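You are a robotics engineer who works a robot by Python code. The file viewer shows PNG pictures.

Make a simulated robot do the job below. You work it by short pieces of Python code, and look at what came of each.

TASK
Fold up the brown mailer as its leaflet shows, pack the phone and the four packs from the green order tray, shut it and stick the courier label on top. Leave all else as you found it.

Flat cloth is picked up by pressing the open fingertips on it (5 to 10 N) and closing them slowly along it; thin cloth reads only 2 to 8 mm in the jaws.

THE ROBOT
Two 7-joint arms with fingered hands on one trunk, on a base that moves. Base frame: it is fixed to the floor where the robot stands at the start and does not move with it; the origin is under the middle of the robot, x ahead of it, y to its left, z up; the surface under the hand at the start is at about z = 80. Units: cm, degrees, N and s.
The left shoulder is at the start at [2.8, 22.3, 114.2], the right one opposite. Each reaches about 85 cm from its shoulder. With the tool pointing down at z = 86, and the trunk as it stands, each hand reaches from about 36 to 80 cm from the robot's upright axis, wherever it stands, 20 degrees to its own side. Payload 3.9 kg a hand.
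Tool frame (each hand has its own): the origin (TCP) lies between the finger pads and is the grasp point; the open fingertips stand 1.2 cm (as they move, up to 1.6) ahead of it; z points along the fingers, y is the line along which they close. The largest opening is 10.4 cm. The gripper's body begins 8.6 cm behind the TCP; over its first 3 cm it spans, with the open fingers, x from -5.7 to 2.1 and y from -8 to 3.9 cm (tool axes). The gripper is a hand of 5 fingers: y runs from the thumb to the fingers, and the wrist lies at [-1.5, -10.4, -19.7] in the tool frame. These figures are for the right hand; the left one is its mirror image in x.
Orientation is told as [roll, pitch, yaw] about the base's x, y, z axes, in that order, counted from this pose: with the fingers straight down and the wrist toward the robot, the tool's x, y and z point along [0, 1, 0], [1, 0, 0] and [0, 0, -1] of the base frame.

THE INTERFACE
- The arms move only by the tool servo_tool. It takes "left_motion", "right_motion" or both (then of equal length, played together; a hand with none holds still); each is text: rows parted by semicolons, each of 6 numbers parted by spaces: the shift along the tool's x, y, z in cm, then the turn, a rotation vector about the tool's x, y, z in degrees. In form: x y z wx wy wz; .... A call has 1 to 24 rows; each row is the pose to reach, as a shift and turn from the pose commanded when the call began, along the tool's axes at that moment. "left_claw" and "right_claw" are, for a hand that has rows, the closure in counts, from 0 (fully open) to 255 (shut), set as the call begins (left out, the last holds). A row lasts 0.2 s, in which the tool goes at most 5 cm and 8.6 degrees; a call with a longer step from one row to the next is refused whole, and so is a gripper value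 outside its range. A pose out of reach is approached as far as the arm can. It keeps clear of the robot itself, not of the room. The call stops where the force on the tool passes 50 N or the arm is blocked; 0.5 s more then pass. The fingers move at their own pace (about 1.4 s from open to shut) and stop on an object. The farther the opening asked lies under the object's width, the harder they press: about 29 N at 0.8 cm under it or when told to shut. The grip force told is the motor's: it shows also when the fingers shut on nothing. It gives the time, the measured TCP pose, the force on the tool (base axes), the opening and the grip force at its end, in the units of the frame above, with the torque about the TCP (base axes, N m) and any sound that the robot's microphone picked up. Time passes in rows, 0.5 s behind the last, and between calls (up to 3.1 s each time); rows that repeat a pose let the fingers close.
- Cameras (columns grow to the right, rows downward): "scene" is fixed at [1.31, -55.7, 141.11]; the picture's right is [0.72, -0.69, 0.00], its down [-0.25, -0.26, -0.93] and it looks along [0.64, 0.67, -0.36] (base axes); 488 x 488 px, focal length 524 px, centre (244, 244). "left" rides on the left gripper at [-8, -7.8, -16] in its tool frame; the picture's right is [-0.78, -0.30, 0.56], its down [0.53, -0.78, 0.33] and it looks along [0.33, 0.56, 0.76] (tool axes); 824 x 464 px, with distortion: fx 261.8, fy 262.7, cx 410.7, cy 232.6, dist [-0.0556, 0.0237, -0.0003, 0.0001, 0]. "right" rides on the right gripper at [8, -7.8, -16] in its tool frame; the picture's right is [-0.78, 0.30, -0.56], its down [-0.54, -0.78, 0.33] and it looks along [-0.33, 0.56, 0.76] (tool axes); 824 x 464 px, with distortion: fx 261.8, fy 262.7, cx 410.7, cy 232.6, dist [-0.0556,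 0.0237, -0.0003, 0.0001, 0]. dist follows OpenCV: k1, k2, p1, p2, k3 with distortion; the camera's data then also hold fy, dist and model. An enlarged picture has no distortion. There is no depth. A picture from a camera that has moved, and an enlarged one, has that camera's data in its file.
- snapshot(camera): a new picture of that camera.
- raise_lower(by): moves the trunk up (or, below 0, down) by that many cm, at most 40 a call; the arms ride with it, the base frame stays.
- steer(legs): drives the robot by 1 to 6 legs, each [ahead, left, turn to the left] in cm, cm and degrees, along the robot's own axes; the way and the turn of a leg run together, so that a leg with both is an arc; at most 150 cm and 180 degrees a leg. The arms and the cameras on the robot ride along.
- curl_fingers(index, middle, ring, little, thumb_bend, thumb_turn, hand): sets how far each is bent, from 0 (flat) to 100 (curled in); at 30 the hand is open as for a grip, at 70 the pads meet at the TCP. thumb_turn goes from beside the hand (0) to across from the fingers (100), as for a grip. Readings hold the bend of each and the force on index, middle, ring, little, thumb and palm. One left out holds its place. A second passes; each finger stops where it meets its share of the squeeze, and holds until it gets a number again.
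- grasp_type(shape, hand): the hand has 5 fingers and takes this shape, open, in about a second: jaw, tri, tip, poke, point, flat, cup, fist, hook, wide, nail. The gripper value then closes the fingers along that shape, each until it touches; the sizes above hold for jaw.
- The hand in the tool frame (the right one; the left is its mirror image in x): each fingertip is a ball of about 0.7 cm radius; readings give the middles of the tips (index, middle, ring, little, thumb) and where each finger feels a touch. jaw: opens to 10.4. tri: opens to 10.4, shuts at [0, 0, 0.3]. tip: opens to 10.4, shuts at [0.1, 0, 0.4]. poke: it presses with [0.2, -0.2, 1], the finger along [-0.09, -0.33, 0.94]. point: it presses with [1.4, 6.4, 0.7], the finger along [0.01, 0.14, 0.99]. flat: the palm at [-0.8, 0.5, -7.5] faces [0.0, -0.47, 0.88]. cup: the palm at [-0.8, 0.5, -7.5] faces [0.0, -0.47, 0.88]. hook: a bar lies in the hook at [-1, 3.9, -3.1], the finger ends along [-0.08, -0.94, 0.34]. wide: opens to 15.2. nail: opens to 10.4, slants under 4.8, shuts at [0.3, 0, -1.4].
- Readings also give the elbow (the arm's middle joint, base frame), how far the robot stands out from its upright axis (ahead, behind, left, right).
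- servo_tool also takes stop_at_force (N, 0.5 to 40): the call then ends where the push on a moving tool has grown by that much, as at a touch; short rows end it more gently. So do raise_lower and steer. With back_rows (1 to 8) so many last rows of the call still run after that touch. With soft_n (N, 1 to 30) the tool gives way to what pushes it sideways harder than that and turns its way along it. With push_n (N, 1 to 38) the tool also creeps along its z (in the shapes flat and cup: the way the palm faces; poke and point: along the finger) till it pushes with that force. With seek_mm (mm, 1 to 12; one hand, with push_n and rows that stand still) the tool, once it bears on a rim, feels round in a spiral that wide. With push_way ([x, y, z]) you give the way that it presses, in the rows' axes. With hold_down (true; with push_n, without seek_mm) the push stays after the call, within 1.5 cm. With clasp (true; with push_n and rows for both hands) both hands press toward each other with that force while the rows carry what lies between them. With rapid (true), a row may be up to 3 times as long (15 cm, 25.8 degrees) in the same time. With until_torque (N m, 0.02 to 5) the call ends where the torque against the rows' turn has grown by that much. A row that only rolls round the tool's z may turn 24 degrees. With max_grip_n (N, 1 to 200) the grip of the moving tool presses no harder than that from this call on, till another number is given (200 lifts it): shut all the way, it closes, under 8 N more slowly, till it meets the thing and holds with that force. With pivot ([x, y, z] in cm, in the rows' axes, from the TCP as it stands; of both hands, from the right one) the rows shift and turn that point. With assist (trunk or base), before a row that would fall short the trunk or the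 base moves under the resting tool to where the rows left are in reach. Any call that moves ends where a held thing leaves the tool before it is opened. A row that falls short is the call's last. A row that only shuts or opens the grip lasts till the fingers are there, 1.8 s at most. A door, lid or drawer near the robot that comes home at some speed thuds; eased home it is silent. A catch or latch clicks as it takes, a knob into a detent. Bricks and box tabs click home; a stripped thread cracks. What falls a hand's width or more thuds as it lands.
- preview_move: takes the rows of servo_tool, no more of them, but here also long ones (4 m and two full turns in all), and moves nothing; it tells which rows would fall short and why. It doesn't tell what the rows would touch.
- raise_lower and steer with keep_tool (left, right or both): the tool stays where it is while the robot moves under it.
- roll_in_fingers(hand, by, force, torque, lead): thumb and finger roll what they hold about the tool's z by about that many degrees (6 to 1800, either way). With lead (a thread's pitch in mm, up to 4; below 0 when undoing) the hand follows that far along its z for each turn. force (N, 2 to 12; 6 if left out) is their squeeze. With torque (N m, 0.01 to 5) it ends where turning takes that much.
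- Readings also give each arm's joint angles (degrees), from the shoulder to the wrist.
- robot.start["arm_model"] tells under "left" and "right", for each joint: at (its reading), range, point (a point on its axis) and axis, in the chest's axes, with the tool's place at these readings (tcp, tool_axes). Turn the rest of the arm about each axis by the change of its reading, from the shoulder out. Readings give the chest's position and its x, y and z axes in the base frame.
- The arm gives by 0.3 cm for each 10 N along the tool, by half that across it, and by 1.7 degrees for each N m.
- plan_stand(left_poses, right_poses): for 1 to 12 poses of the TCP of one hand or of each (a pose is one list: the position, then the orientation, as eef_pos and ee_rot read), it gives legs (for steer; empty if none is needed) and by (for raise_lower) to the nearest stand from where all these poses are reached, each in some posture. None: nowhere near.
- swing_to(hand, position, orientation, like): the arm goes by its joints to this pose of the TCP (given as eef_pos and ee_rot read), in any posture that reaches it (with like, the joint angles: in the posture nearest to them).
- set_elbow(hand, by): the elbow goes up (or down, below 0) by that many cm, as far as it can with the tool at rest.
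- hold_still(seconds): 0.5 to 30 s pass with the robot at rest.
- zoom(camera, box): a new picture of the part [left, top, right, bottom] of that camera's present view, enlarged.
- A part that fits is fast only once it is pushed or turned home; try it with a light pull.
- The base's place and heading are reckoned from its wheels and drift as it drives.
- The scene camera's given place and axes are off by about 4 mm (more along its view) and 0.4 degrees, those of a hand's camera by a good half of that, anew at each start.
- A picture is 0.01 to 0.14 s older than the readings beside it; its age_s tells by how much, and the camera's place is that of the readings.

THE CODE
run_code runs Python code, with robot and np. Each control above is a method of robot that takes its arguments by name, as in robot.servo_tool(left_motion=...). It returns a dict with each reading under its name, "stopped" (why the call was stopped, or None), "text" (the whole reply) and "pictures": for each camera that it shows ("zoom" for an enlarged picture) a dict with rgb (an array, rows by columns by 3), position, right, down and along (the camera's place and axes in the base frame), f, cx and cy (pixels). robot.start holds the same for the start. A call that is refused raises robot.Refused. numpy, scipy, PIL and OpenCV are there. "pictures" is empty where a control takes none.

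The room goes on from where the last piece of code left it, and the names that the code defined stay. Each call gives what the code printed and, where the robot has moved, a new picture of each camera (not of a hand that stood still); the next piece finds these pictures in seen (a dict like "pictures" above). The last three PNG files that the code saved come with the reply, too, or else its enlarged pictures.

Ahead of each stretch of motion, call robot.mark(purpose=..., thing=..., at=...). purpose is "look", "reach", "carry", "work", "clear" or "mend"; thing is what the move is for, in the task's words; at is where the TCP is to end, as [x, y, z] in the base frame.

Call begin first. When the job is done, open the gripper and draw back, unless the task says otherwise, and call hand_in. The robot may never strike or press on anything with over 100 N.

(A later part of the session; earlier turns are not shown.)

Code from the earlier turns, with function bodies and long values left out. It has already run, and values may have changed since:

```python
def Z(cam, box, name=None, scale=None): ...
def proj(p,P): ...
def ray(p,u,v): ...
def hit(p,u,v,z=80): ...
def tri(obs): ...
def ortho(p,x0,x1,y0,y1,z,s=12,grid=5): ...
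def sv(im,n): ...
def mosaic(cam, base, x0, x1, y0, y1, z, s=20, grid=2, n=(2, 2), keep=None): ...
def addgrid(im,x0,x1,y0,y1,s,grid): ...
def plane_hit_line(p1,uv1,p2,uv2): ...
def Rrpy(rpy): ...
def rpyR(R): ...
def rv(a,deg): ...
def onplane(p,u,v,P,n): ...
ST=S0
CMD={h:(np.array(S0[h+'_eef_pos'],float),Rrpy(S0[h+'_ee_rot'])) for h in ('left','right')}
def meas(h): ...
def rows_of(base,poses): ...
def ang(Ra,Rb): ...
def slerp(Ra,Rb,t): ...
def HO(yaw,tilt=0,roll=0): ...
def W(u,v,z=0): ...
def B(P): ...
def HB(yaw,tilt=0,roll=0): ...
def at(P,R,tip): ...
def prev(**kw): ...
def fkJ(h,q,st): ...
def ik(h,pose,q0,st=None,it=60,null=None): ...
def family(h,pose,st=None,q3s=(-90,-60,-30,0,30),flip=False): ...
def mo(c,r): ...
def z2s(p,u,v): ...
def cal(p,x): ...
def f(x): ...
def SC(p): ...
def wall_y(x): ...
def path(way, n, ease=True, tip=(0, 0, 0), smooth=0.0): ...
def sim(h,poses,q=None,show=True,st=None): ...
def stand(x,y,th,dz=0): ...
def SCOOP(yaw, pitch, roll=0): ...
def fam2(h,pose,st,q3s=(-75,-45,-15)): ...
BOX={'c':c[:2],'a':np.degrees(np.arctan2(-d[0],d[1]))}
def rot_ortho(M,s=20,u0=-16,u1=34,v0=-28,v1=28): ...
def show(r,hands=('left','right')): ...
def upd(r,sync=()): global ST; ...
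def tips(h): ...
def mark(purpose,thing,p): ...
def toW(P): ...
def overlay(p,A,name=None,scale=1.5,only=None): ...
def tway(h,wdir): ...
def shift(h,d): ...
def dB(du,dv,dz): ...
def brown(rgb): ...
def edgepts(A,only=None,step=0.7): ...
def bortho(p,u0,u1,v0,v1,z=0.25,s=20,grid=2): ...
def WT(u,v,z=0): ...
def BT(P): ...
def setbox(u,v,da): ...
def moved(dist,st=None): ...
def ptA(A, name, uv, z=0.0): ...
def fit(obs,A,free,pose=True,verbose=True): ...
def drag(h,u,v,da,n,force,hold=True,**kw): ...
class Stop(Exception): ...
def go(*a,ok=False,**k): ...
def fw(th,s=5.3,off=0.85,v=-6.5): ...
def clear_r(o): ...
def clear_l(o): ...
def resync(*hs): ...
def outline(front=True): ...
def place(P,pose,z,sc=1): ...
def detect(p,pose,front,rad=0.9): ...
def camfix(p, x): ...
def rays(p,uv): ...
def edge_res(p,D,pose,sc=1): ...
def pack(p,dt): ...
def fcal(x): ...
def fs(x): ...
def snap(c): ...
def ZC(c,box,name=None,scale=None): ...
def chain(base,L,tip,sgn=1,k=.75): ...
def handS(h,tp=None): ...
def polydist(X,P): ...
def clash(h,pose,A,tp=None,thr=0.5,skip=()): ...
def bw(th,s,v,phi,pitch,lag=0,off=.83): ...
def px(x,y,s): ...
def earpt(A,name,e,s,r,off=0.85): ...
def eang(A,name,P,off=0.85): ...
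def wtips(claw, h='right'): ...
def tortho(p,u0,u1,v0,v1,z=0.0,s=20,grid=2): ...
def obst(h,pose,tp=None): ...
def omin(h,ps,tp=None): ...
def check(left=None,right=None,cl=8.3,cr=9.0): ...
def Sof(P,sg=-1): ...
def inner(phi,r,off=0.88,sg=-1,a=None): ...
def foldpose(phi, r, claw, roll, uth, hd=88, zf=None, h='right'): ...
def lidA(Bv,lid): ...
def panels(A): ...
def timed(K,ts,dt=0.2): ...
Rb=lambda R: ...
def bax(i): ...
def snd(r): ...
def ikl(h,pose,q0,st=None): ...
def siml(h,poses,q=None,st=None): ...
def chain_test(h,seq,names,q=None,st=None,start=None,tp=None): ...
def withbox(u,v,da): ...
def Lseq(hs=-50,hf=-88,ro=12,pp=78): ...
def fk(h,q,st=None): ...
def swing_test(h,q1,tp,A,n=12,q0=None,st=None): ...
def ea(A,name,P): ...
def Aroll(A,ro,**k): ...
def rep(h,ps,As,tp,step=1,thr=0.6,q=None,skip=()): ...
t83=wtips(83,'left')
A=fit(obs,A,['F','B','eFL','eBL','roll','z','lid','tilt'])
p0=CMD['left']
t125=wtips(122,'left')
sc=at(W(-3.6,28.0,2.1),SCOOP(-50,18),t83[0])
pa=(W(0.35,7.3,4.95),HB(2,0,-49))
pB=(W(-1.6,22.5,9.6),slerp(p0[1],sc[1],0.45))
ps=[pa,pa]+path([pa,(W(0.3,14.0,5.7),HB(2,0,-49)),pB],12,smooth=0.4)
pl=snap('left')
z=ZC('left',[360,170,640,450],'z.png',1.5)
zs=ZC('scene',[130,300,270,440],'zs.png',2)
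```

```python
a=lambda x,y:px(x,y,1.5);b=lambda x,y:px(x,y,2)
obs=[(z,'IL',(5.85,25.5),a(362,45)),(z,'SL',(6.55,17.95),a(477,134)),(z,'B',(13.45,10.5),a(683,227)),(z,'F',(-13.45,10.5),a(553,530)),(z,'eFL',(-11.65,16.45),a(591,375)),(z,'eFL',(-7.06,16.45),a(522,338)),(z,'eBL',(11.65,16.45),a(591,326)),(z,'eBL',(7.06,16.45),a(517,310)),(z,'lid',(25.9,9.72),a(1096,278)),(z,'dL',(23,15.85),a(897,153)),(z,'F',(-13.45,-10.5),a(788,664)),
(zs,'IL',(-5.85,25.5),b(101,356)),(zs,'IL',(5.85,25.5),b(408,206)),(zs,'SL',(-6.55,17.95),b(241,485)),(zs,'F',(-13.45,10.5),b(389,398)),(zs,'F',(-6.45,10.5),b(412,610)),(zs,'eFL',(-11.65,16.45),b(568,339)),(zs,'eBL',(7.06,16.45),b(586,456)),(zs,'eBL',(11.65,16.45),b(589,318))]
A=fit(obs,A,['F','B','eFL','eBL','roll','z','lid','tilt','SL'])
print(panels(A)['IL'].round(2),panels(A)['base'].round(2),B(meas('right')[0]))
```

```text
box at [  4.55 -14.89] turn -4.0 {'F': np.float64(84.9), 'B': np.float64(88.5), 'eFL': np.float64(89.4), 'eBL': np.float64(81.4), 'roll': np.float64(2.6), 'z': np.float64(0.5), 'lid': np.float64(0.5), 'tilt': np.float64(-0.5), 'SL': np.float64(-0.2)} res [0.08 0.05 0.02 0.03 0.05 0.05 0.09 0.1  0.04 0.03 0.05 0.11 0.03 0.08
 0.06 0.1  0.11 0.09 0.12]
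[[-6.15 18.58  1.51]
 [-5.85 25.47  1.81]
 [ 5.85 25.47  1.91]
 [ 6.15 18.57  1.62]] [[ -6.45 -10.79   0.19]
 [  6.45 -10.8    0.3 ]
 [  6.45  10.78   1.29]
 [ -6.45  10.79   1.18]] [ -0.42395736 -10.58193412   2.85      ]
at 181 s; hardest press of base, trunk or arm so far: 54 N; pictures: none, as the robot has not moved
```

```python
t83=wtips(83,'left');t70=wtips(70,'left')
def rotR(pose,deg,pt,axis=0):
    R=rv(bax(axis),deg);return (pt+R@(pose[0]-pt),R@pose[1])
sc=at(W(-3.4,28.0,2.1),SCOOP(-48,18),t70[0])
p0=CMD['left']
ps1=path([p0,(sc[0]+[0,0,2.0],slerp(p0[1],sc[1],0.75)),sc],13,smooth=0.5)
ro0=A['roll']
fr=np.clip((np.arange(13)-3)/8,0,1);fr=3*fr**2-2*fr**3
As=[Aroll(A,ro0+4.6*f) for f in fr]
oo=rep('left',ps1,As,t70,step=2)
KL=[sc,at(W(-1.8,22.6,2.4),SCOOP(-54,16),t70[0]),at(W(-1.0,19.3,4.8),SCOOP(-63,8),t70[0]),at(W(-0.2,15.3,5.8),SCOOP(-74,-2),t70[0]),at(W(0.4,11.95,5.3),SCOOP(-84,-9),t70[0])]
ps2=timed(KL,[0,1.0,1.8,2.6,3.4])
from scipy.optimize import brentq
def wallang(p,t,A):
    X=B(p[0]+t[:4]@p[1].T);H=ptA(A,'base',(0,10.8))
    return max(np.degrees(np.arctan2(x[2]-H[2],x[1]-H[1])+np.arcsin(0.85/np.hypot(x[2]-H[2],x[1]-H[1]))) for x in X)-A['roll']
ros=np.interp(np.arange(len(ps2)),[4,9],[ro0+4.6,1.0])
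As2=[]
for p,ro in zip(ps2,ros):
    Ai=Aroll(A,ro);Ai['SL']=max(0,wallang(p,t70,Ai));As2.append(Ai)
print([round(a['SL']) for a in As2])
oo2=rep('left',ps2,As2,t70,q=oo[-1][0])
```

```text
0 [-2.5 22.8  9.6] idx [ 1.9 25.6  6.1] [ 42  22  -7  78  56 -80  71] e0.0 cl 13.2 ('table', 3.1) 
2 [-2.5 23.4  9.7] idx [ 1.2 26.5  5.6] [ 43  22  -7  79  54 -83  80] e0.0 cl 13.3 ('table', 2.9) 
4 [-2.5 24.3  9.8] idx [ 0.3 27.3  5.1] [ 43  22  -6  78  52 -86  90] e0.0 cl 13.4 ('table', 2.7) 
6 [-2.5 25.2  9.9] idx [-0.8 28.1  4.6] [ 44  21  -4  78  51 -91 101] e0.0 cl 13.6 ('table', 2.7) 
8 [-2.6 26.  10. ] idx [-1.9 28.6  4.3] [ 46  21  -3  76  50 -94 112] e0.0 cl 13.8 ('wall', 2.7) 
10 [-2.6 26.2  8.9] idx [-2.8 28.4  3. ] [ 46  19  -2  75  48 -97 120] e0.0 cl 14.4 ('table', 2.0) 
12 [-2.6 26.2  8.1] idx [-3.4 28.   2.1] [ 46  18  -2  74  47 -98 126] e0.0 cl 14.9 ('table', 1.3) 
[0, 0, 0, 0, 0, 7, 14, 23, 31, 40, 46, 52, 60, 66, 72, 80, 89]
0 [-2.3 25.1  8.1] idx [-3.1 26.9  2.2] [ 46  18  -2  74  48 -98 126] e0.0 cl 15.3 ('table', 1.4) 
1 [-2.  24.   8.2] idx [-2.8 25.8  2.2] [ 46  17  -3  74  48 -98 125] e0.0 cl 15.7 ('table', 1.5) 
2 [-1.8 23.   8.3] idx [-2.4 24.8  2.3] [ 47  16  -3  73  48 -97 125] e0.0 cl 16.2 ('table', 1.5) 
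3 [-1.5 21.9  8.4] idx [-2.1 23.7  2.3] [ 47  15  -4  73  48 -97 124] e0.0 cl 16.6 ('table', 1.6) IL/indexP 0.4 IL/indexM 0.0 IL/index 0.5 IL/middleP 0.4 IL/middleM 0.4
4 [-1.3 20.9  8.4] idx [-1.8 22.6  2.4] [ 47  14  -4  72  48 -97 124] e0.0 cl 17.1 ('table', 1.6) IL/indexP -0.6 IL/indexM -0.6 IL/index 0.4 IL/middleP -0.7 IL/middleM 0.1 IL/ringP 0.5 IL/ringM 0.3 IL/little 0.4
5 [-1.2 20.2  9.1] idx [-1.6 21.8  3. ] [ 48  14  -4  71  50 -97 122] e0.0 cl 17.2 ('table', 2.2) IL/indexP -0.5 IL/indexM -0.5 IL/index 0.4 IL/middleP -0.5 IL/middleM 0.4 IL/ringP 0.4 IL/ringM 0.3 IL/ring 0.6 IL/little 0.2
6 [-1.2 19.6  9.7] idx [-1.4 21.   3.6] [ 49  14  -3  70  52 -98 120] e0.0 cl 17.3 ('table', 2.7) IL/indexP -0.4 IL/indexM 0.0 IL/middleP -0.6 IL/middle 0.6 IL/ringP 0.3 IL/ringM 0.5 IL/ring 0.4 IL/little 0.1
7 [-1.2 18.9 10.4] idx [-1.2 20.1  4.2] [ 49  13  -3  69  54 -98 118] e0.0 cl 17.5 ('table', 3.2) rL/ring 0.3 IL/indexP 0.2 IL/indexM 0.5 IL/middleP 0.1 IL/middle 0.4 IL/ringP 0.3 IL/ring 0.2 IL/little -0.0
8 [-1.1 18.3 11. ] idx [-1.  19.3  4.8] [ 50  13  -2  68  56 -99 116] e0.0 cl 17.7 ('table', 3.8) SL/ring 0.4 rL/middle 0.3 rL/ring 0.0 IL/middle 0.1 IL/ringP 0.6 IL/ring -0.1 IL/little -0.1
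9 [-1.1 17.5 11.3] idx [-0.8 18.3  5. ] [ 51  12  -2  65  58 -99 113] e0.0 cl 17.9 ('table', 3.9) SL/middle 0.4 SL/ring 0.1 rL/middle 0.1 rL/ring -0.1 IL/middle 0.1 IL/ring -0.1 IL/little 0.2
10 [-1.  16.8 11.5] idx [-0.6 17.3  5.3] [ 52  12  -1  62  60 -99 109] e0.0 cl 18.2 ('table', 4.1) SL/middle 0.1 SL/ring -0.1 rL/middle 0.1 rL/ring -0.1 rL/little 0.6 IL/middle 0.1 IL/ring 0.1 IL/little 0.4
11 [-0.9 16.1 11.8] idx [-0.4 16.3  5.5] [  53   11   -1   58   62 -100  106] e0.0 cl 18.4 ('table', 4.3) SL/index 0.6 SL/middle 0.0 SL/ring -0.1 rL/index 0.6 rL/middle 0.0 rL/ring 0.0 IL/middle 0.4 IL/ring 0.4
12 [-0.8 15.4 12.1] idx [-0.2 15.3  5.8] [  55   10   -1   54   64 -100  102] e0.0 cl 18.7 ('table', 4.5) SL/index 0.5 SL/middle -0.0 SL/ring -0.0 rL/index 0.5 rL/middle 0.2 rL/ring 0.2
13 [-0.7 14.7 11.9] idx [-0.  14.5  5.7] [  57   10   -1   50   65 -100   99] e0.0 cl 18.9 ('table', 4.3) SL/index 0.5 SL/middle -0.0 SL/ring 0.0 rL/middle 0.6
14 [-0.6 14.1 11.8] idx [ 0.1 13.6  5.5] [  59    9   -1   44   66 -100   95] e0.0 cl 19.2 ('table', 4.1) SL/index 0.4 SL/middle -0.0 SL/ring 0.1
15 [-0.4 13.5 11.6] idx [ 0.3 12.8  5.4] [  61    9   -2   38   67 -101   91] e0.0 cl 19.4 ('table', 3.9) SL/index 0.4 SL/middle -0.0 SL/ring 0.1
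16 [-0.3 12.9 11.5] idx [ 0.4 11.9  5.3] [  65    8   -2   30   68 -100   86] e0.0 cl 19.7 ('table', 3.7) eFL/middle 0.3 eFL/ring 0.5 eBL/index -0.2 SL/index 0.3 SL/middle -0.0 SL/ring 0.2
at 181 s; hardest press of base, trunk or arm so far: 54 N; pictures: none, as the robot has not moved
```

```python
BOX0={'c':BOX['c'].copy(),'a':BOX['a']};A0=dict(A);resync('right');R0=CMD['right']
def boxmove(da,du=0,dv=0):
    # turn the box frame about the right pinch
    pv=R0[0][:2];c,s=np.cos(np.radians(da)),np.sin(np.radians(da));a0=np.radians(BOX0['a'])
    d=du*np.array([np.cos(a0),np.sin(a0)])+dv*np.array([-np.sin(a0),np.cos(a0)])
    BOX['c']=pv+np.array([[c,-s],[s,c]])@(BOX0['c']-pv)+d;BOX['a']=BOX0['a']+da
    Rz=rv([0,0,1],da);return (R0[0]+np.r_[d,0],Rz@R0[1])
def Rpose(da,dro,du=0,dv=0,dz=0):
    p=boxmove(da,du,dv);p=rotR(p,dro,W(0,-10.8,0));return (p[0]+[0,0,dz],p[1])
for da,du,dv in ((0,0,0),(10,0,0),(14,0,0),(10,-2,0),(14,0,-2)):
    pR=Rpose(da,4.6,du,dv);o=siml('right',path([R0,pR],6));print(da,du,dv,'R',o[-1][0].round(),'cl %.1f'%clear_r(o),obst('right',pR))
    sc=at(W(-3.4,28.0,2.1),SCOOP(-50,18),t70[0])
    seq=[sc,at(W(-1.0,20.8,5.2),SCOOP(-63,8),t70[0]),at(W(0.4,11.95,5.3),SCOOP(-84,-9),t70[0]),foldpose(60,4.9,144,12,-1.5,hd=-88,h='left')[0],(W(-0.3,10.0,2.9),SCOOP(-88,78,12))]
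    chain_test('left',seq,['scoop','lift','up','f60','pinch'],tp=t70)
BOX.update(c=BOX0['c'].copy(),a=BOX0['a'])
```

```text
0 0 0 R [  82.   22.  -93.   82. -125.   98.  -14.] cl 24.8 ('btray', 0.8)
   scoop    [ 47  19  -2  73  48 -98 124] err 0.0 clear 13.2 elbow [16. 26. 93.] ('table', 1.3)
   lift     [ 51  14  -2  66  56 -99 114] err 0.0 clear 15.1 elbow [18. 24. 94.] ('table', 1.9)
   up       [  65    8   -2   30   68 -101   86] err 0.0 clear 17.3 elbow [ 23.  22. 100.] ('table', 3.7)
   f60      [  58    8  -26   69   40 -100  106] err 0.0 clear 19.8 elbow [22. 21. 96.] ('table', 2.1)
   pinch    [  65    1  -56   60   20 -105  122] err 0.0 clear 21.1 elbow [25. 17. 99.] ('table', 0.5)
10 0 0 R [  82.   25.  -94.   86. -127.   93.  -22.] cl 23.9 ('btray', 0.4)
   scoop    [  32   19    3   97   46 -101  139] err 0.0 clear 13.2 elbow [ 9. 26. 88.] ('table', 1.3)
   lift     [ 37  15   1  91  55 -99 131] err 0.0 clear 15.3 elbow [13. 24. 89.] ('table', 1.9)
   up       [ 44   9   1  68  70 -99 107] err 0.0 clear 17.2 elbow [17. 22. 91.] ('table', 3.7)
   f60      [  52   13  -31   85   42 -102  124] err 0.0 clear 18.4 elbow [19. 23. 94.] ('table', 2.1)
   pinch    [  73    7  -74   68   42 -107  145] err 0.0 clear 18.1 elbow [ 25.  20. 103.] ('table', 0.5)
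14 0 0 R [  83.   26.  -94.   88. -128.   91.  -25.] cl 23.6 ('btray', 0.3)
   scoop    [  27   19    4  105   45 -102  146] err 0.0 clear 13.2 elbow [ 7. 25. 87.] ('table', 1.3)
   lift     [ 32  16   2  99  54 -99 137] err 0.0 clear 15.4 elbow [10. 24. 87.] ('table', 1.9)
   up       [ 39  10   1  78  70 -97 113] err 0.0 clear 17.3 elbow [14. 21. 89.] ('table', 3.7)
   f60      [  50   15  -32   90   42 -103  131] err 0.0 clear 17.6 elbow [18. 24. 93.] ('table', 2.1)
   pinch    [  76    9  -81   70   50 -107  154] err 0.0 clear 17.1 elbow [ 26.  21. 104.] ('table', 0.5)
10 -2 0 R [  82.   26.  -94.   91. -127.   95.  -19.] cl 23.4 ('btray', 0.5)
   scoop    [  29   21    3  101   49 -102  141] err 0.0 clear 13.2 elbow [ 8. 26. 87.] ('table', 1.3)
   lift     [ 34  18   1  96  58 -99 133] err 0.0 clear 14.4 elbow [11. 25. 88.] ('table', 1.9)
   up       [ 41  11   0  74  73 -99 109] err 0.0 clear 16.3 elbow [15. 22. 90.] ('table', 3.7)
   f60      [  51   16  -33   90   45 -103  128] err 0.0 clear 16.7 elbow [18. 25. 94.] ('table', 2.1)
   pinch    [  75   11  -81   74   49 -107  152] err 0.0 clear 16.2 elbow [ 25.  22. 104.] ('table', 0.5)
14 0 -2 R [  83.   29.  -94.   90. -128.   91.  -26.] cl 22.7 ('btray', -0.8)
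   scoop    [  27   17    2  107   44 -102  148] err 0.0 clear 13.2 elbow [ 7. 24. 86.] ('table', 1.3)
   lift     [ 32  14   0 101  53 -98 139] err 0.0 clear 16.4 elbow [10. 23. 87.] ('table', 1.9)
   up       [ 38   8   0  80  69 -95 114] err 0.0 clear 18.2 elbow [14. 20. 88.] ('table', 3.7)
   f60      [  51   13  -34   90   41 -103  133] err 0.0 clear 18.8 elbow [19. 23. 93.] ('table', 2.1)
   pinch    [  76    6  -82   68   51 -107  156] err 0.0 clear 18.2 elbow [ 26.  20. 105.] ('table', 0.5)
at 181 s; hardest press of base, trunk or arm so far: 54 N; pictures: none, as the robot has not moved
```

```python
DA,DU,DV=6,-1.5,1.0
n=14
fr=np.clip((np.arange(n)+1)/9,0,1);fr=3*fr**2-2*fr**3
ft=np.clip((np.arange(n)-4)/8,0,1);ft=3*ft**2-2*ft**3
Rpose(DA,4.6,DU,DV)
sc=at(W(-3.4,28.0,2.1),SCOOP(-48,18),t70[0]);p0=CMD['left']
ps1=path([p0,(sc[0]+[0,0,2.0],slerp(p0[1],sc[1],0.75)),sc],n,smooth=0.5)
oo=siml('left',ps1);pr1=[]
for i in range(n):
    pr1.append(Rpose(DA*fr[i],4.6*ft[i],DU*fr[i],DV*fr[i],dz=0.1*ft[i]));Ai=Aroll(A0,A0['roll']+4.6*ft[i])
    print(i,B(ps1[i][0]+ps1[i][1]@t70[0]).round(1),oo[i][0].round(),obst('left',ps1[i],t70),clash('left',ps1[i],Ai,t70,thr=1.0),'|',obst('right',pr1[-1]))
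check(left=ps1,right=pr1);
```

```text
0 [ 1.8 25.6  6.1] [ 42.  23.  -7.  79.  56. -80.  71.] ('table', 3.1)  | ('table', 1.2)
1 [ 1.6 25.9  5.9] [ 41.  23.  -6.  81.  55. -81.  76.] ('table', 3.0)  | ('table', 1.2)
2 [ 1.5 26.2  5.7] [ 40.  23.  -6.  82.  54. -83.  80.] ('table', 2.9)  | ('table', 1.2)
3 [ 1.4 26.6  5.4] [ 39.  23.  -5.  84.  54. -85.  86.] ('table', 2.8)  | ('table', 1.2)
4 [ 1.3 26.9  5.2] [ 38.  23.  -4.  86.  53. -87.  92.] ('table', 2.7)  | ('table', 1.2)
5 [ 1.  27.2  4.9] [ 38.  23.  -2.  87.  52. -89.  98.] ('table', 2.6)  | ('table', 1.2)
6 [ 0.6 27.6  4.7] [ 37.  23.  -1.  89.  52. -91. 104.] ('table', 2.6)  | ('table', 1.2)
7 [-0.  27.9  4.5] [ 36.  23.  -0.  90.  51. -93. 110.] ('table', 2.7) IL/ring 0.9 | ('table', 1.2)
8 [-1.  28.3  4.4] [ 36.  23.   1.  92.  51. -96. 115.] ('wall', 2.7) IL/ring 0.9 | ('table', 1.2)
9 [-1.9 28.6  4.1] [ 35.  23.   2.  92.  50. -98. 121.] ('wall', 2.2) IL/ring 0.9 | ('table', 1.2)
10 [-2.4 28.5  3.5] [ 35.  22.   3.  92.  49. -99. 125.] ('wall', 1.8)  | ('table', 1.2)
11 [-2.8 28.3  2.9] [  35.   21.    3.   92.   49. -100.  129.] ('wall', 1.6)  | ('table', 1.2)
12 [-3.2 28.1  2.5] [  35.   21.    3.   92.   48. -100.  133.] ('wall', 1.4)  | ('table', 1.2)
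13 [-3.4 28.   2.1] [  35.   21.    3.   92.   48. -101.  135.] ('wall', 1.2)  | ('table', 1.2)
  check left err 0.02 clear 12.8 q [  35   20    3   92   47 -101  135] elbow [11. 26. 89.]
  check right err 0.00 clear 24.3 q [  81   23  -93   87 -126   97  -17] elbow [ 37. -36. 108.]
at 181 s; hardest press of base, trunk or arm so far: 54 N; pictures: scene
```

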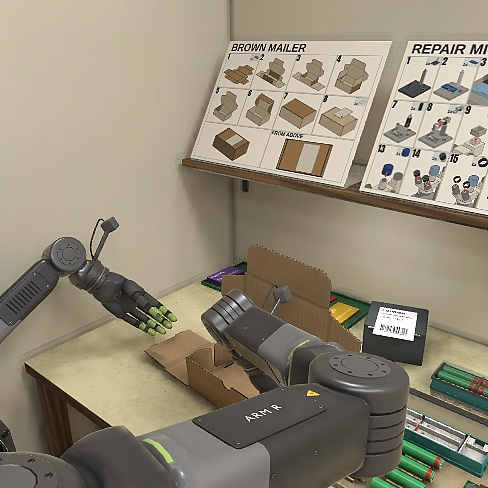

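```python
for DV_,hd in ((1.0,-48),(0.4,-48),(0.4,-40),(0.4,-34)):
    pR=Rpose(DA,4.6,DU,DV_);s=at(W(-3.4,28.0,2.1),SCOOP(hd,18),t70[0])
    nm,P,r_=handS('left',t70);X=BT(s[0]+P@s[1].T);d=31.5-X[:,1]-r_;i=d.argmin()
    o=siml('left',path([p0,s],12))
    print(DV_,hd,nm[i],d[i].round(1),[ (k,round(min(d[j] for j in range(len(nm)) if nm[j]==k),1)) for k in ('cam','wrist')],o[-1][0].round(),clear_l(o).round(1),obst('right',pR),B(s[0]+t70@s[1].T).round(1).tolist())
```

```text
1.0 -48 cam 1.2 [('cam', np.float64(1.2)), ('wrist', np.float64(3.2))] [  35.   20.    3.   92.   48. -101.  135.] 13.2 ('table', 1.1) [[-3.4, 28.0, 2.1], [-4.6, 26.8, 2.1], [-6.1, 25.9, 2.1], [-8.4, 26.2, 3.0], [-1.3, 24.8, 14.2]]
0.4 -48 cam 1.8 [('cam', np.float64(1.8)), ('wrist', np.float64(3.8))] [  35.   20.    3.   92.   47. -101.  136.] 13.2 ('btray', 1.0) [[-3.4, 28.0, 2.1], [-4.6, 26.8, 2.1], [-6.1, 25.9, 2.1], [-8.4, 26.2, 3.0], [-1.3, 24.8, 14.2]]
0.4 -40 cam 2.3 [('cam', np.float64(2.3)), ('wrist', np.float64(5.4))] [  33.   17.    4.   96.   41. -100.  142.] 13.2 ('btray', 1.0) [[-3.4, 28.0, 2.1], [-4.4, 26.6, 2.1], [-5.8, 25.6, 2.1], [-8.1, 25.5, 3.0], [-0.9, 25.1, 14.2]]
0.4 -34 cam 2.8 [('cam', np.float64(2.8)), ('wrist', np.float64(6.7))] [  32.   14.    5.   99.   36. -100.  147.] 13.2 ('btray', 1.0) [[-3.4, 28.0, 2.1], [-4.3, 26.5, 2.1], [-5.5, 25.3, 2.1], [-7.8, 25.0, 3.0], [-0.6, 25.4, 14.2]]
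at 181 s; hardest press of base, trunk or arm so far: 54 N; pictures: none, as the robot has not moved
```

```python
DV=0.5
Rpose(DA,4.6,DU,DV)
sc=at(W(-4.6,27.7,2.1),SCOOP(-44,18),t70[0]);p0=CMD['left']
ps1=path([p0,(sc[0]+[0,0.3,2.0],slerp(p0[1],sc[1],0.75)),sc],n,smooth=0.5)
pr1=[]
for i in range(n):
    pr1.append(Rpose(DA*fr[i],4.6*ft[i],DU*fr[i],DV*fr[i],dz=0.1*ft[i]));Ai=Aroll(A0,A0['roll']+4.6*ft[i])
    c=clash('left',ps1[i],Ai,t70,thr=0.7)
    if c: print(i,c)
print(omin('left',ps1,t70),obst('left',ps1[-1],t70),omin('right',pr1))
check(left=ps1,right=pr1)
mark('reach','left side wall of the mailer',sc[0])
r=go(left=ps1,right=pr1,left_claw=70)
A=Ai
pl=snap('left');overlay(pl,A,'l.png',1.5)
zs=ZC('scene',[100,290,260,450],'zs.png',2);overlay(zs,A,'zs2.png',2)
```

```text
('table', 1.3) ('table', 1.3) ('btray', 1.1)
  check left err 0.02 clear 13.0 q [  32   18    4   97   45 -102  140] elbow [10. 25. 88.]
  check right err 0.00 clear 24.0 q [  82   24  -93   88 -126   97  -17] elbow [ 37. -37. 108.]
Traceback (most recent call last):
  File "code38", line 5, in go
    r=_go(*a,**k)
  File "code18", line 24, in go
    m=meas(h)
  File "code11", line 4, in meas
    def meas(h): return np.array(ST[h+'_eef_pos'],float),Rrpy(ST[h+'_ee_rot'])
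                                                         ~~~~^^^^^^^^^^^^^^^^^
  File "code9", line 4, in Rrpy
    def Rrpy(rpy): return Rot.from_euler('xyz',rpy,degrees=True).as_matrix()@R0
                          ~~~~~~~~~~~~~~~~~~~~~~~~~~~~~~~~~~~~~~~~~~~~~~~~~~^~~
ValueError: setting an array element with a sequence. The requested array has an inhomogeneous shape after 2 dimensions. The detected shape was (2, 3) + inhomogeneous part.
at 184 s; hardest press of base, trunk or arm so far: 54 N; pictures: scene, right, left
```

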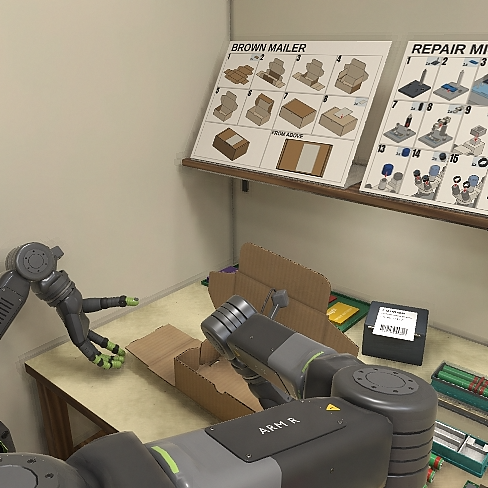

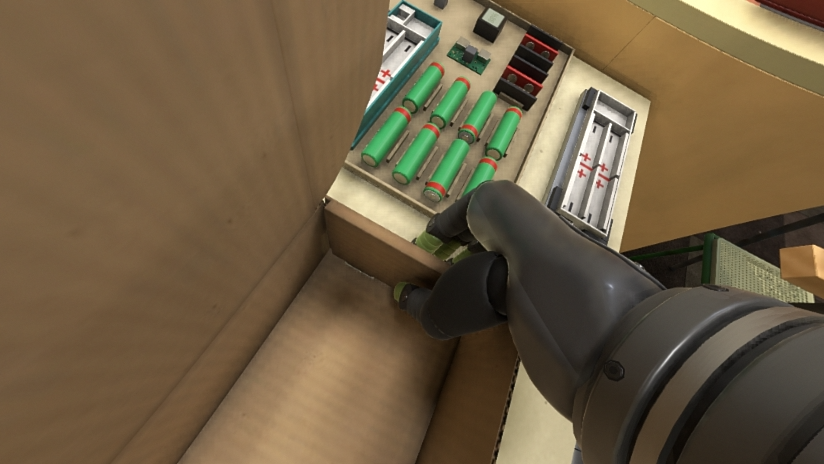

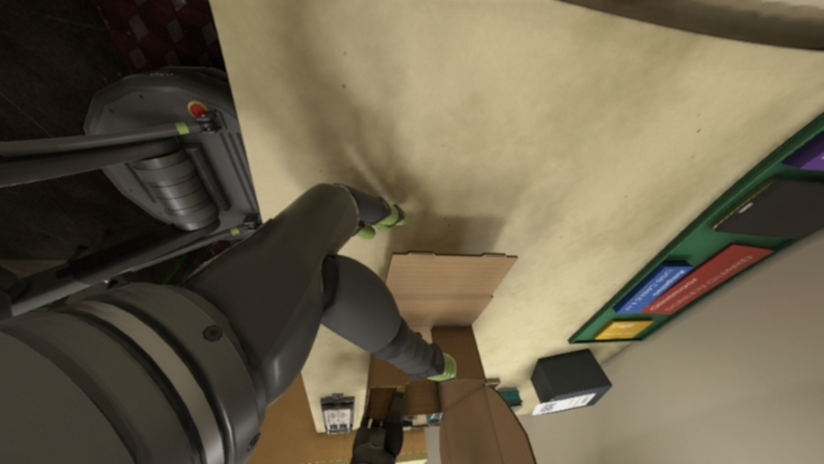

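```python
RP0=R0;R0=np.array([[0,1,0],[1,0,0],[0,0,-1.]]).T
def boxmove(da,du=0,dv=0):
    pv=RP0[0][:2];c,s=np.cos(np.radians(da)),np.sin(np.radians(da));a0=np.radians(BOX0['a'])
    d=du*np.array([np.cos(a0),np.sin(a0)])+dv*np.array([-np.sin(a0),np.cos(a0)])
    BOX['c']=pv+np.array([[c,-s],[s,c]])@(BOX0['c']-pv)+d;BOX['a']=BOX0['a']+da
    return (RP0[0]+np.r_[d,0],rv([0,0,1],da)@RP0[1])
import types,builtins
used=set()
def names(co):
    s=set(co.co_names)
    for c in co.co_consts:
        if isinstance(c,types.CodeType): s|=names(c)
    return s
for k_,f_ in list(globals().items()):
    if isinstance(f_,types.FunctionType) and f_.__code__.co_filename.startswith('code') and f_.__name__!='<lambda>':
        used|={x for x in names(f_.__code__) if x in globals() and not callable(globals()[x])}
print(sorted(used))
CMD['left']=ps1[-1];CMD['right']=pr1[-1]
for h in ('left','right'): m=meas(h);print(h,(m[0]-CMD[h][0]).round(2),round(ang(m[1],CMD[h][1]),1))
A=Ai
pl=snap('left');overlay(pl,A,'l.png',1.5)
zs=ZC('scene',[100,290,260,450]);overlay(zs,A,'zs2.png',2)
```

```text
['A', 'AM', 'BOX', 'BOX0', 'CAL', 'CMD', 'D', 'DS', 'IDX', 'Image', 'LEN', 'LOG', 'MCP', 'OBS', 'R0', 'RP0', 'S0', 'ST', 'STAND', 'T', 'TAB', 'VIEWS', 'XS', 'ZT', 'cv2', 'half', 'np', 'nv', 'obs', 'pose0', 'pose3', 'r_', 'raw', 'robot', 'tJ', 'tWR', 'tp', 'types', 'x']
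left [-0.05  0.08 -0.04] 0.4
right [ 0.05  0.14 -0.18] 0.4
at 184 s; hardest press of base, trunk or arm so far: 54 N; pictures: l.png, zs2.png
```

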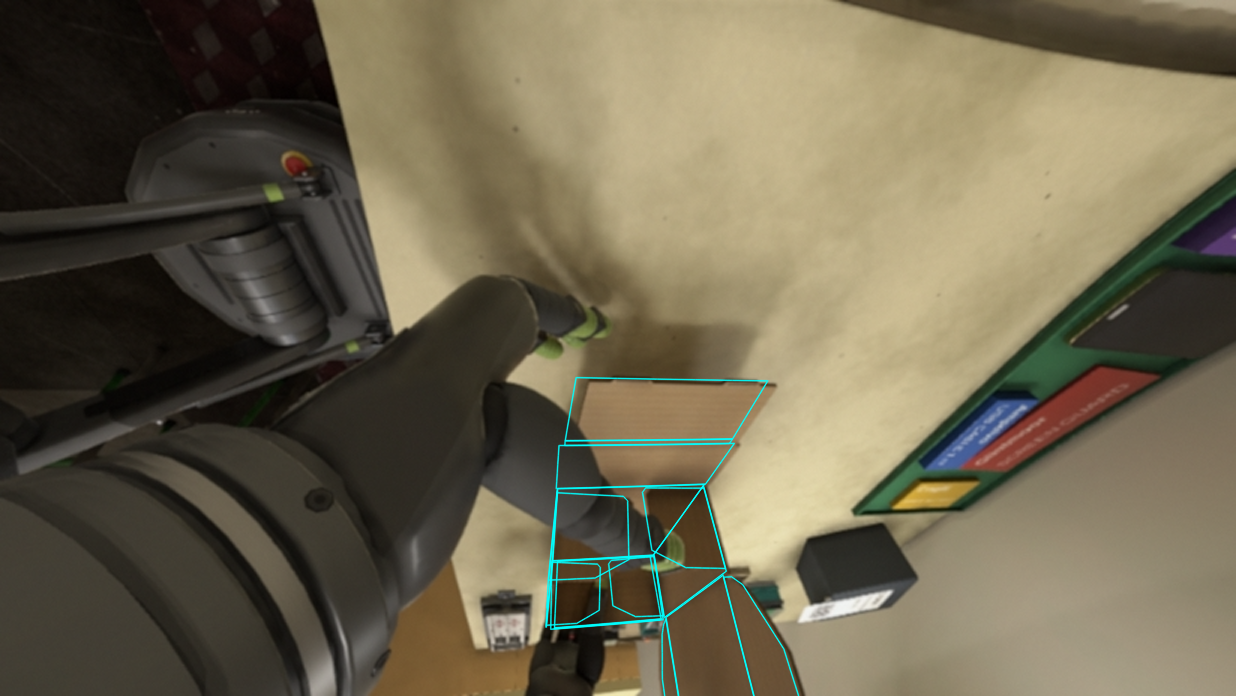

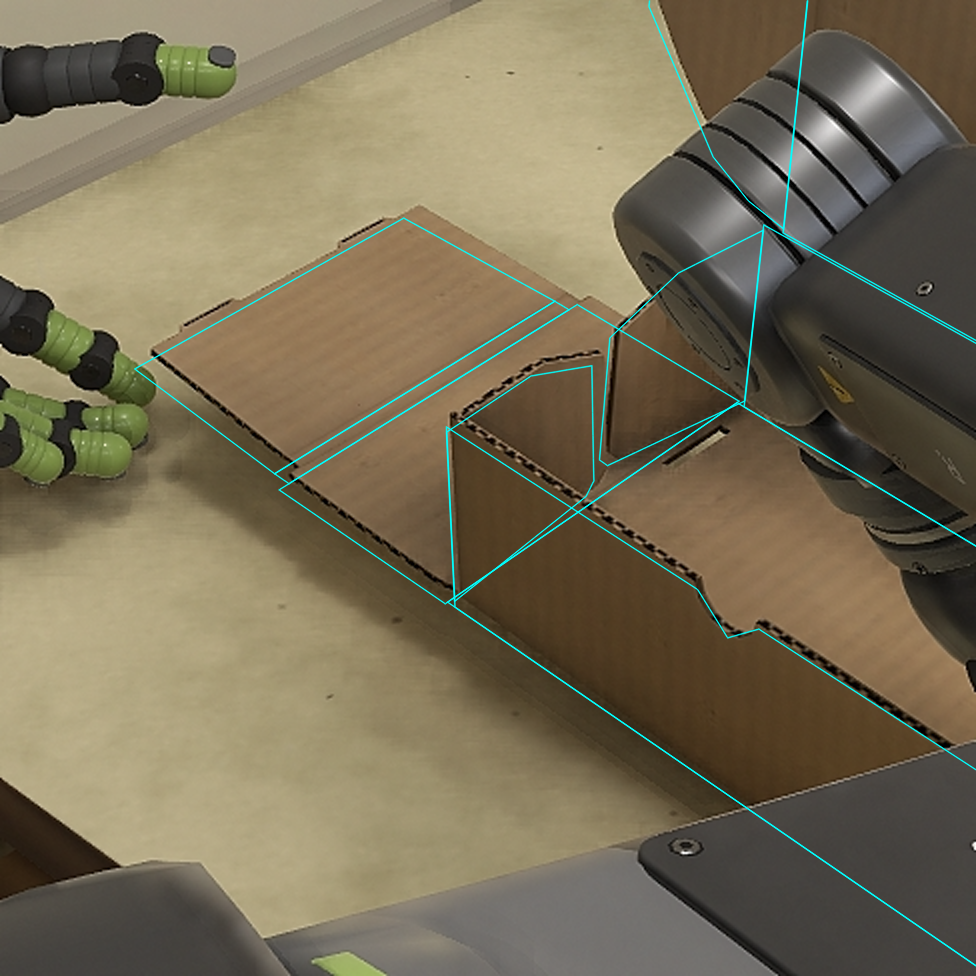

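```python
obs=[(pl,'IL',(5.85,25.5),a(776,384)),(pl,'IL',(-5.85,25.5),a(587,381)),(pl,'SL',(6.55,17.95),a(739,444)),(pl,'B',(13.45,10.5),a(727,570)),
(zs,'IL',(-5.85,25.5),b(151,351)),(zs,'IL',(5.85,25.5),b(419,207)),(zs,'SL',(-6.55,17.95),b(291,478)),(zs,'SL',(6.55,17.95),b(587,297)),(zs,'F',(-13.45,10.5),b(451,415)),(zs,'F',(-6.45,10.5),b(458,598)),(zs,'eFL',(-11.65,16.45),b(602,352)),(zs,'eBL',(7.06,16.45),b(608,453))]
A=fit(obs,A,['roll','z','tilt'])
print(panels(A)['IL'].round(2),panels(A)['base'].round(2),B(meas('right')[0]),B(tips('left')).round(1))
RP0=CMD['right'];BOX0={'c':BOX['c'].copy(),'a':BOX['a']};A0=dict(A)
KL=[CMD['left'],at(W(-2.2,24.0,2.5),SCOOP(-52,15),t70[0]),at(W(-1.2,21.0,5.4),SCOOP(-62,6),t70[0]),at(W(-0.2,15.6,6.2),SCOOP(-74,-3),t70[0]),at(W(0.5,12.05,5.4),SCOOP(-84,-9),t70[0])]
ps2=timed(KL,[0,0.8,1.6,2.6,3.6])
f2=np.clip((np.arange(len(ps2))-5)/8,0,1);f2=3*f2**2-2*f2**3
dro=-(A0['roll']-1.5)
As2=[];pr2=[]
for p,f in zip(ps2,f2):
    Ai=Aroll(A0,A0['roll']+dro*f);Ai['SL']=max(0,wallang(p,t70,Ai));As2.append(Ai);pr2.append(Rpose(0,dro*f,dz=-0.7*f))
print([round(x['SL']) for x in As2])
oo2=rep('left',ps2,As2,t70,thr=0.3);check(left=ps2,right=pr2);print(omin('right',pr2))
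```

```text
box at [  2.04 -14.22] turn 0.7 {'roll': np.float64(7.8), 'z': np.float64(1.3), 'tilt': np.float64(0.3)} res [0.01 0.05 0.06 0.19 0.12 0.05 0.15 0.11 0.08 0.06 0.22 0.04]
[[-6.15 18.41  4.04]
 [-5.85 25.25  4.96]
 [ 5.85 25.25  4.91]
 [ 6.15 18.41  3.99]] [[-6.450e+00 -1.072e+01  5.000e-02]
 [ 6.450e+00 -1.071e+01 -1.000e-02]
 [ 6.450e+00  1.069e+01  2.940e+00]
 [-6.450e+00  1.068e+01  3.000e+00]] [ -0.17929253 -10.68185682   2.78      ] [[ -5.   27.4   2.3]
 [ -6.3  26.2   2.1]
 [ -7.7  25.3   2.1]
 [-10.   25.4   3. ]
 [ -2.8  24.7  14. ]]
[0, 0, 0, 0, 1, 4, 9, 15, 21, 29, 38, 48, 57, 62, 67, 73, 80, 87]
0 [-3.6 25.   8.2] idx [-4.5 26.7  2.2] [  33   18    3   95   46 -101  138] e0.0 cl 15.6 ('table', 1.4) 
1 [-3.  24.1  8.3] idx [-3.7 25.8  2.3] [  34   18    2   93   47 -100  136] e0.0 cl 15.7 ('table', 1.5) 
2 [-2.3 23.2  8.4] idx [-3.  24.9  2.4] [  36   17    1   91   48 -100  134] e0.0 cl 15.9 ('table', 1.6) 
3 [-1.7 22.4  8.6] idx [-2.2 24.   2.5] [ 37  17   1  89  49 -99 132] e0.0 cl 16.1 ('table', 1.7) 
4 [-1.6 21.8  9.3] idx [-1.9 23.3  3.2] [  38   17    1   88   51 -100  130] e0.0 cl 16.2 ('table', 2.3) IL/indexP 0.3 IL/indexM -0.2 IL/middleP 0.2
5 [-1.6 21.2 10.1] idx [-1.7 22.5  3.9] [  39   16    2   87   54 -100  128] e0.0 cl 16.3 ('table', 3.0) IL/indexP -0.1 IL/indexM -0.1 IL/middleP -0.0
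6 [-1.5 20.7 10.9] idx [-1.4 21.8  4.7] [  39   16    2   85   56 -100  126] e0.0 cl 16.3 ('table', 3.6) IL/indexP 0.0 IL/indexM 0.0 IL/middleP 0.2 IL/little 0.2
7 [-1.4 20.1 11.6] idx [-1.2 21.   5.4] [  40   16    3   84   59 -100  123] e0.0 cl 16.4 ('wall', 4.3) IL/middle 0.2 IL/ring 0.1 IL/little 0.1
8 [-1.3 19.3 11.8] idx [-1.  19.9  5.5] [  41   15    2   82   60 -100  121] e0.0 cl 16.6 ('wall', 4.4) rL/ring 0.2 IL/middle 0.1 IL/ring -0.0 IL/little 0.0
9 [-1.2 18.4 12. ] idx [-0.8 18.9  5.7] [  42   15    2   80   62 -100  119] e0.0 cl 16.9 ('table', 4.5) SL/ring 0.3 rL/middle 0.1 rL/ring -0.0 IL/middle 0.1 IL/ring -0.0 IL/little 0.2
10 [-1.1 17.5 12.1] idx [-0.6 17.8  5.9] [  43   14    2   78   64 -100  117] e0.0 cl 17.2 ('table', 4.6) SL/middle 0.2 SL/ring -0.0 rL/middle 0.0 rL/ring -0.0 IL/middle 0.1 IL/ring 0.1
11 [-1.  16.6 12.3] idx [-0.4 16.7  6. ] [  43   14    2   75   65 -100  115] e0.0 cl 17.5 ('table', 4.7) SL/middle 0.0 SL/ring -0.0 rL/middle 0.0 rL/ring -0.0 IL/middle 0.2
12 [-0.9 15.8 12.5] idx [-0.2 15.6  6.2] [  44   13    1   73   67 -100  112] e0.0 cl 17.7 ('table', 4.8) SL/middle -0.0 SL/ring -0.0 rL/middle 0.0 rL/ring 0.1
13 [-0.7 15.2 12.3] idx [-0.  14.9  6. ] [  45   13    1   70   68 -100  110] e0.0 cl 17.9 ('table', 4.6) SL/middle -0.0 SL/ring 0.0 rL/middle 0.3
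14 [-0.6 14.6 12.1] idx [ 0.1 14.2  5.9] [  46   12    0   67   70 -100  108] e0.0 cl 18.0 ('table', 4.4) SL/middle -0.0 SL/ring 0.1
15 [-0.5 14.1 11.9] idx [ 0.2 13.5  5.7] [  48   12   -1   64   71 -101  105] e0.0 cl 18.1 ('table', 4.2) SL/middle -0.0 SL/ring 0.1
16 [-0.3 13.5 11.8] idx [ 0.4 12.8  5.6] [  49   12   -2   61   72 -101  103] e0.0 cl 18.3 ('table', 4.0) SL/middle -0.0 SL/ring 0.2
17 [-0.2 13.  11.6] idx [ 0.5 12.   5.4] [  50   12   -3   57   74 -101  100] e0.0 cl 18.4 ('table', 3.8) eBL/index -0.0 SL/middle -0.0 SL/ring 0.2
  check left err 0.02 clear 15.9 q [  50    9    2   57   69 -103   99] elbow [19. 22. 93.]
  check right err 0.01 clear 24.0 q [  82   19  -96   84 -128  101  -17] elbow [ 38. -34. 107.]
('table', 0.6)
at 184 s; hardest press of base, trunk or arm so far: 54 N; pictures: scene
```

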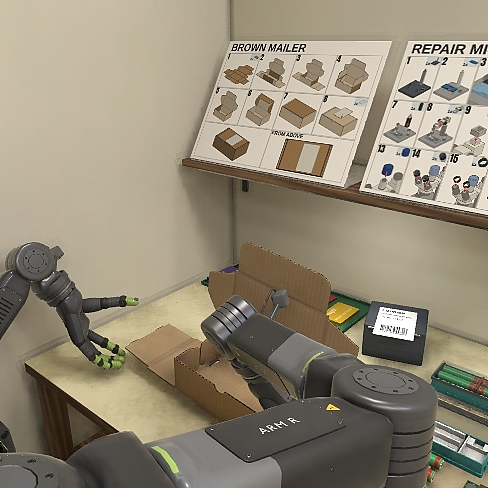

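```python
fz=np.clip((np.arange(len(ps2))+1)/4,0,1)
pr2=[Rpose(0,dro*f,dz=-0.85*g) for f,g in zip(f2,fz)]
check(left=ps2,right=pr2)
mark('work','left side wall of the mailer',ps2[-1][0])
r=go(left=ps2,right=pr2,ok=True)
A=dict(As2[-1],eBL=88,eFL=90)
pl=snap('left');overlay(pl,A,'l.png',1.5)
zs=ZC('scene',[120,260,300,440]);overlay(zs,A,'zs2.png',2)
```

```text
check left err 0.02 clear 15.9 q [  50    9    2   57   69 -103   99] elbow [19. 22. 93.]
  check right err 0.01 clear 23.8 q [  82   19  -96   83 -128  101  -17] elbow [ 38. -34. 107.]
  [left off [-0.21  0.6   0.12] 1.2 deg]
  [right off [ 0.23 -0.06  0.54] 0.5 deg]
t 187.8 stopped=None
 L box[-0.36 13.59 11.72] rot[-177.0, 82.0, -74.6] F[-1.7, 11.4, 1.6] T[0.66, 0.01, 0.03] open 11.04 grip 0.1 ff[0.0, 4.6, 0.5, 0.0, 4.2, 3.7]
    q[  50   13   -4   59   75 -100  101] elbow[17.9, 23.61, 93.27]
 R box[ -0.03 -10.57   2.63] rot[19.7, 6.9, -77.1] F[-0.2, -8.1, 16.3] T[-0.18, -0.04, 0.0] open 0.97 grip 28.9 ff[17.4, 8.1, 2.4, 0.0, 23.8, 0.0]
    q[  82   20  -96   84 -128  102  -17] elbow[37.71, -34.71, 107.55]
 extra {'left_touch': [None, [1.06, 6.05, 0.65], [2.82, 5.89, 0.26], None, [-0.82, -1.93, -9.01]], 'right_touch': [[0.44, 0.79, 0.35], [-0.98, 0.57, 0.34], [-2.72, 0.31, -0.04], None, [-0.02, -0.2, 0.01]], "left joints allow a turn about the tool's z of": [150.0, -30.0], "right joints allow a turn about the tool's z of": [250.0, -80.0], 'hardest press of base, trunk or arm so far': '54 N', 'stops so far': 1}
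at 188 s; hardest press of base, trunk or arm so far: 54 N; pictures: scene, right, left, l.png, zs2.png
```

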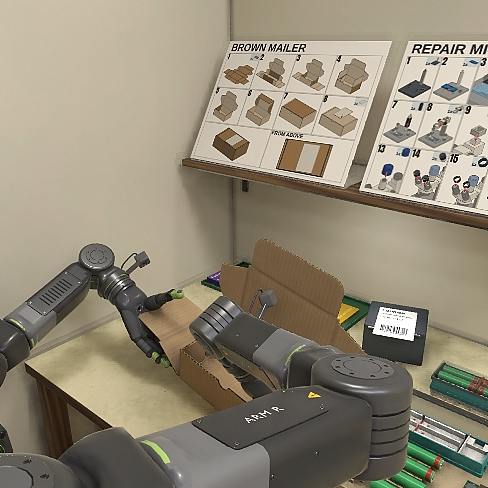

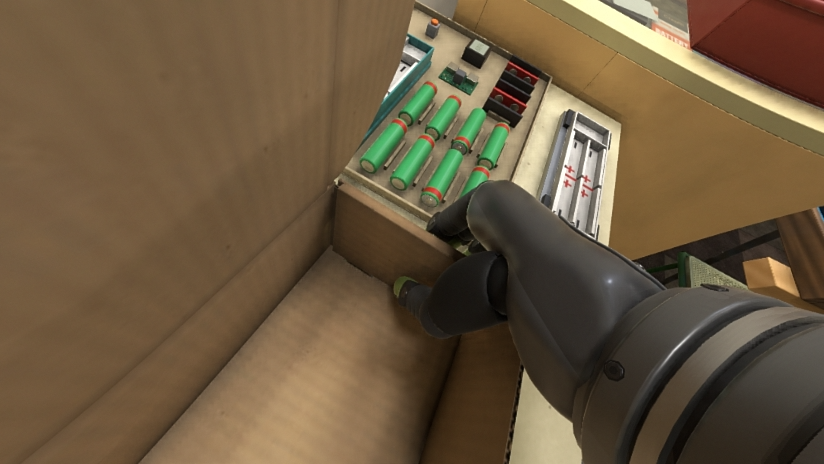

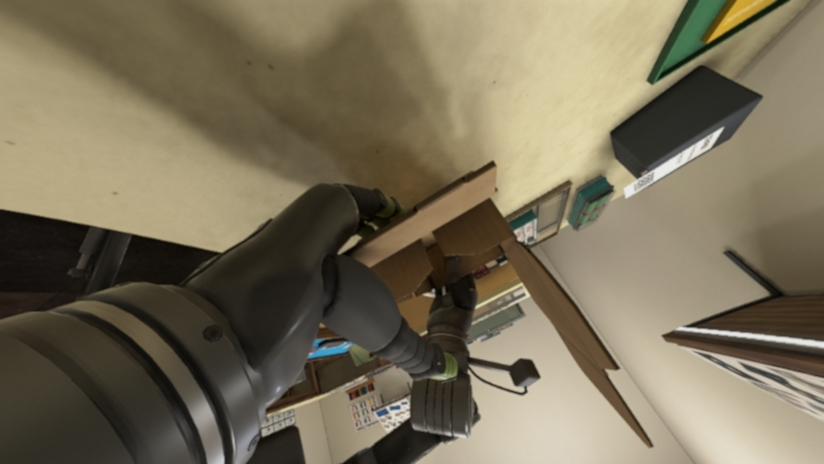

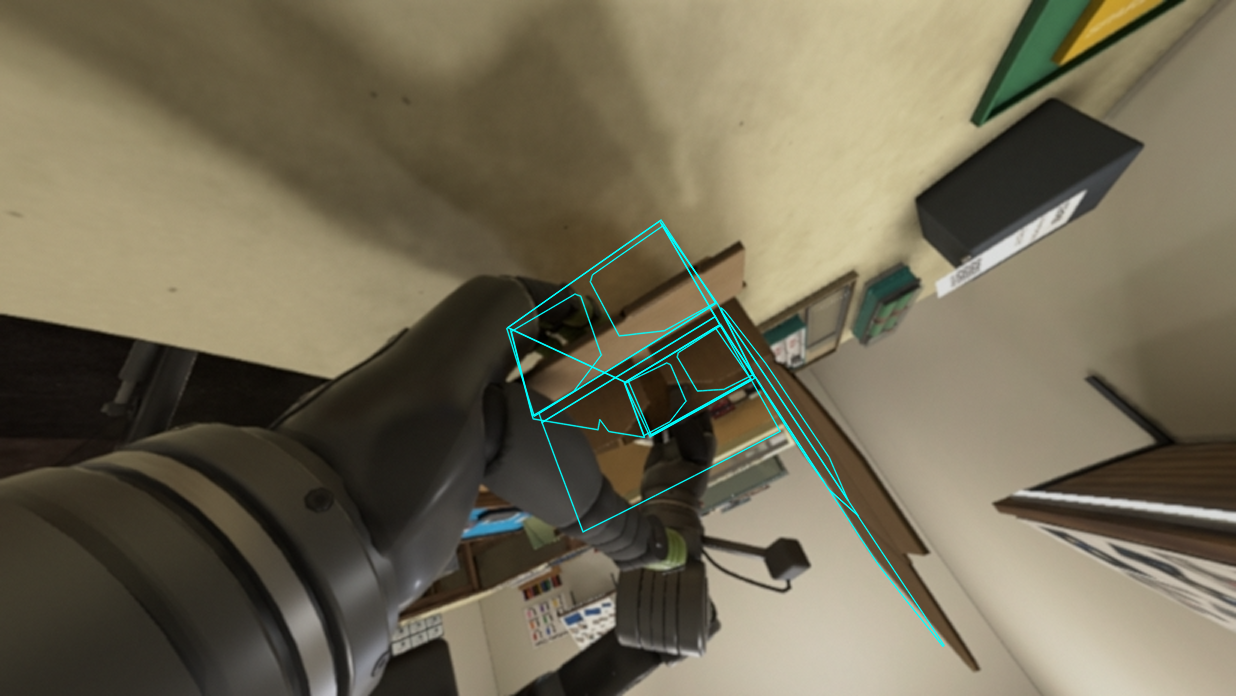

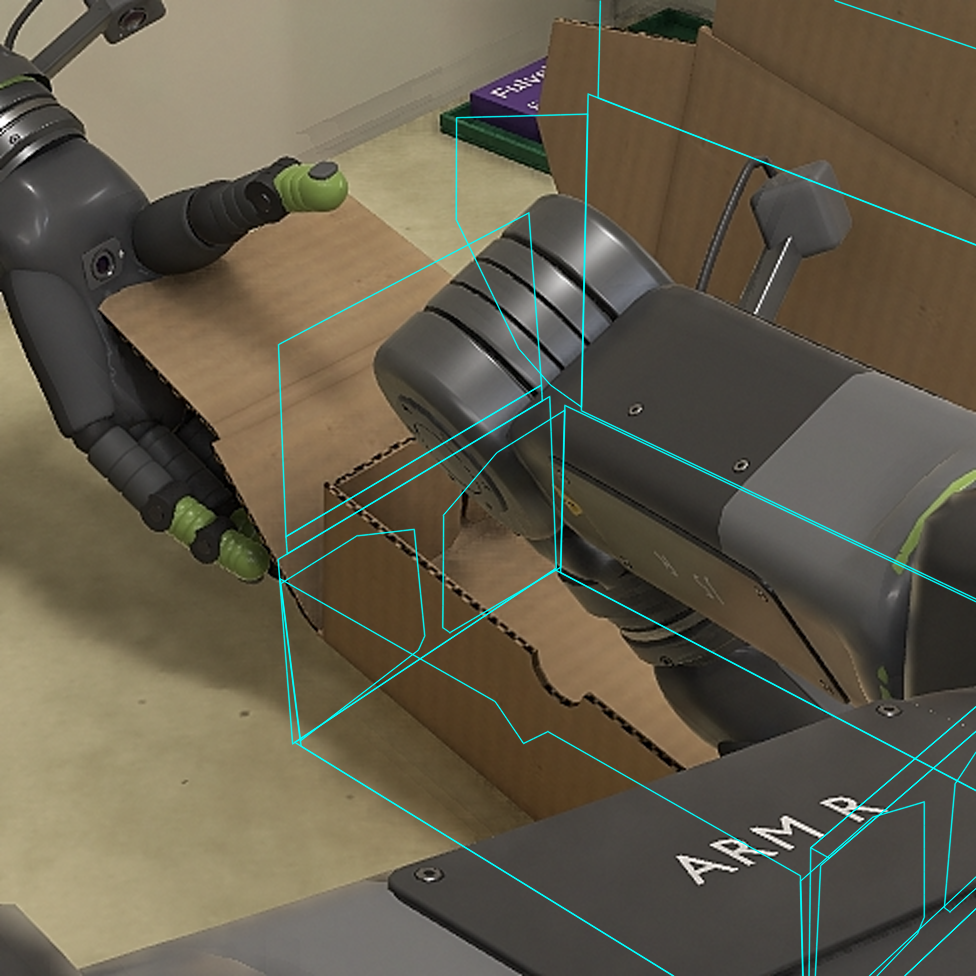

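```python
obs=[(pl,'IL',(5.85,25.5),a(742,243)),(pl,'SL',(6.55,17.95),a(746,284)),(pl,'B',(13.45,10.5),a(772,355)),(pl,'lid',(25.9,9.72),a(908,556)),(pl,'dL',(23,15.85),a(928,551)),
(zs,'IL',(-5.85,25.5),b(102,306)),(zs,'SL',(-6.55,17.95),b(214,442)),(zs,'F',(-13.45,10.5),b(327,486)),(zs,'F',(-6.45,10.5),b(324,640)),(zs,'F',(-13.45,1.07),b(534,652)),(zs,'F',(-13.45,-1.07),b(584,696)),(zs,'lid',(25.9,9.72),b(700,28)),(zs,'dL',(23,15.85),b(555,20))]
A=fit(obs,dict(A,SL=20,roll=12,z=2.3,bL=0),['roll','z','tilt','SL','bL','B'])
overlay(pl,A,'l.png',1.5);overlay(zs,A,'zs2.png',2)
print(panels(A)['IL'].round(2),panels(A)['base'].round(2),B(meas('right')[0]),B(tips('left')).round(1))
```

```text
box at [  2.81 -14.33] turn -2.0 {'roll': np.float64(11.5), 'z': np.float64(2.1), 'tilt': np.float64(-0.2), 'SL': np.float64(36.9), 'bL': np.float64(-33.9), 'B': np.float64(87.7)} res [0.06 0.11 0.15 0.2  0.26 0.24 0.05 0.05 0.06 0.04 0.06 0.05 0.09]
[[-6.17 15.74 10.27]
 [-5.87 22.42 12.  ]
 [ 5.83 22.41 12.04]
 [ 6.13 15.73 10.31]] [[ -6.45 -10.6    0.12]
 [  6.45 -10.61   0.16]
 [  6.45  10.55   4.47]
 [ -6.45  10.56   4.43]] [ -0.3066537  -10.48046833   2.63      ] [[-1.  12.9  5.6]
 [-2.7 12.4  5.5]
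 [-4.4 12.5  5.4]
 [-6.2 14.3  5.5]
 [-1.8 14.4 17.9]]
at 188 s; hardest press of base, trunk or arm so far: 54 N; pictures: l.png, zs2.png
```

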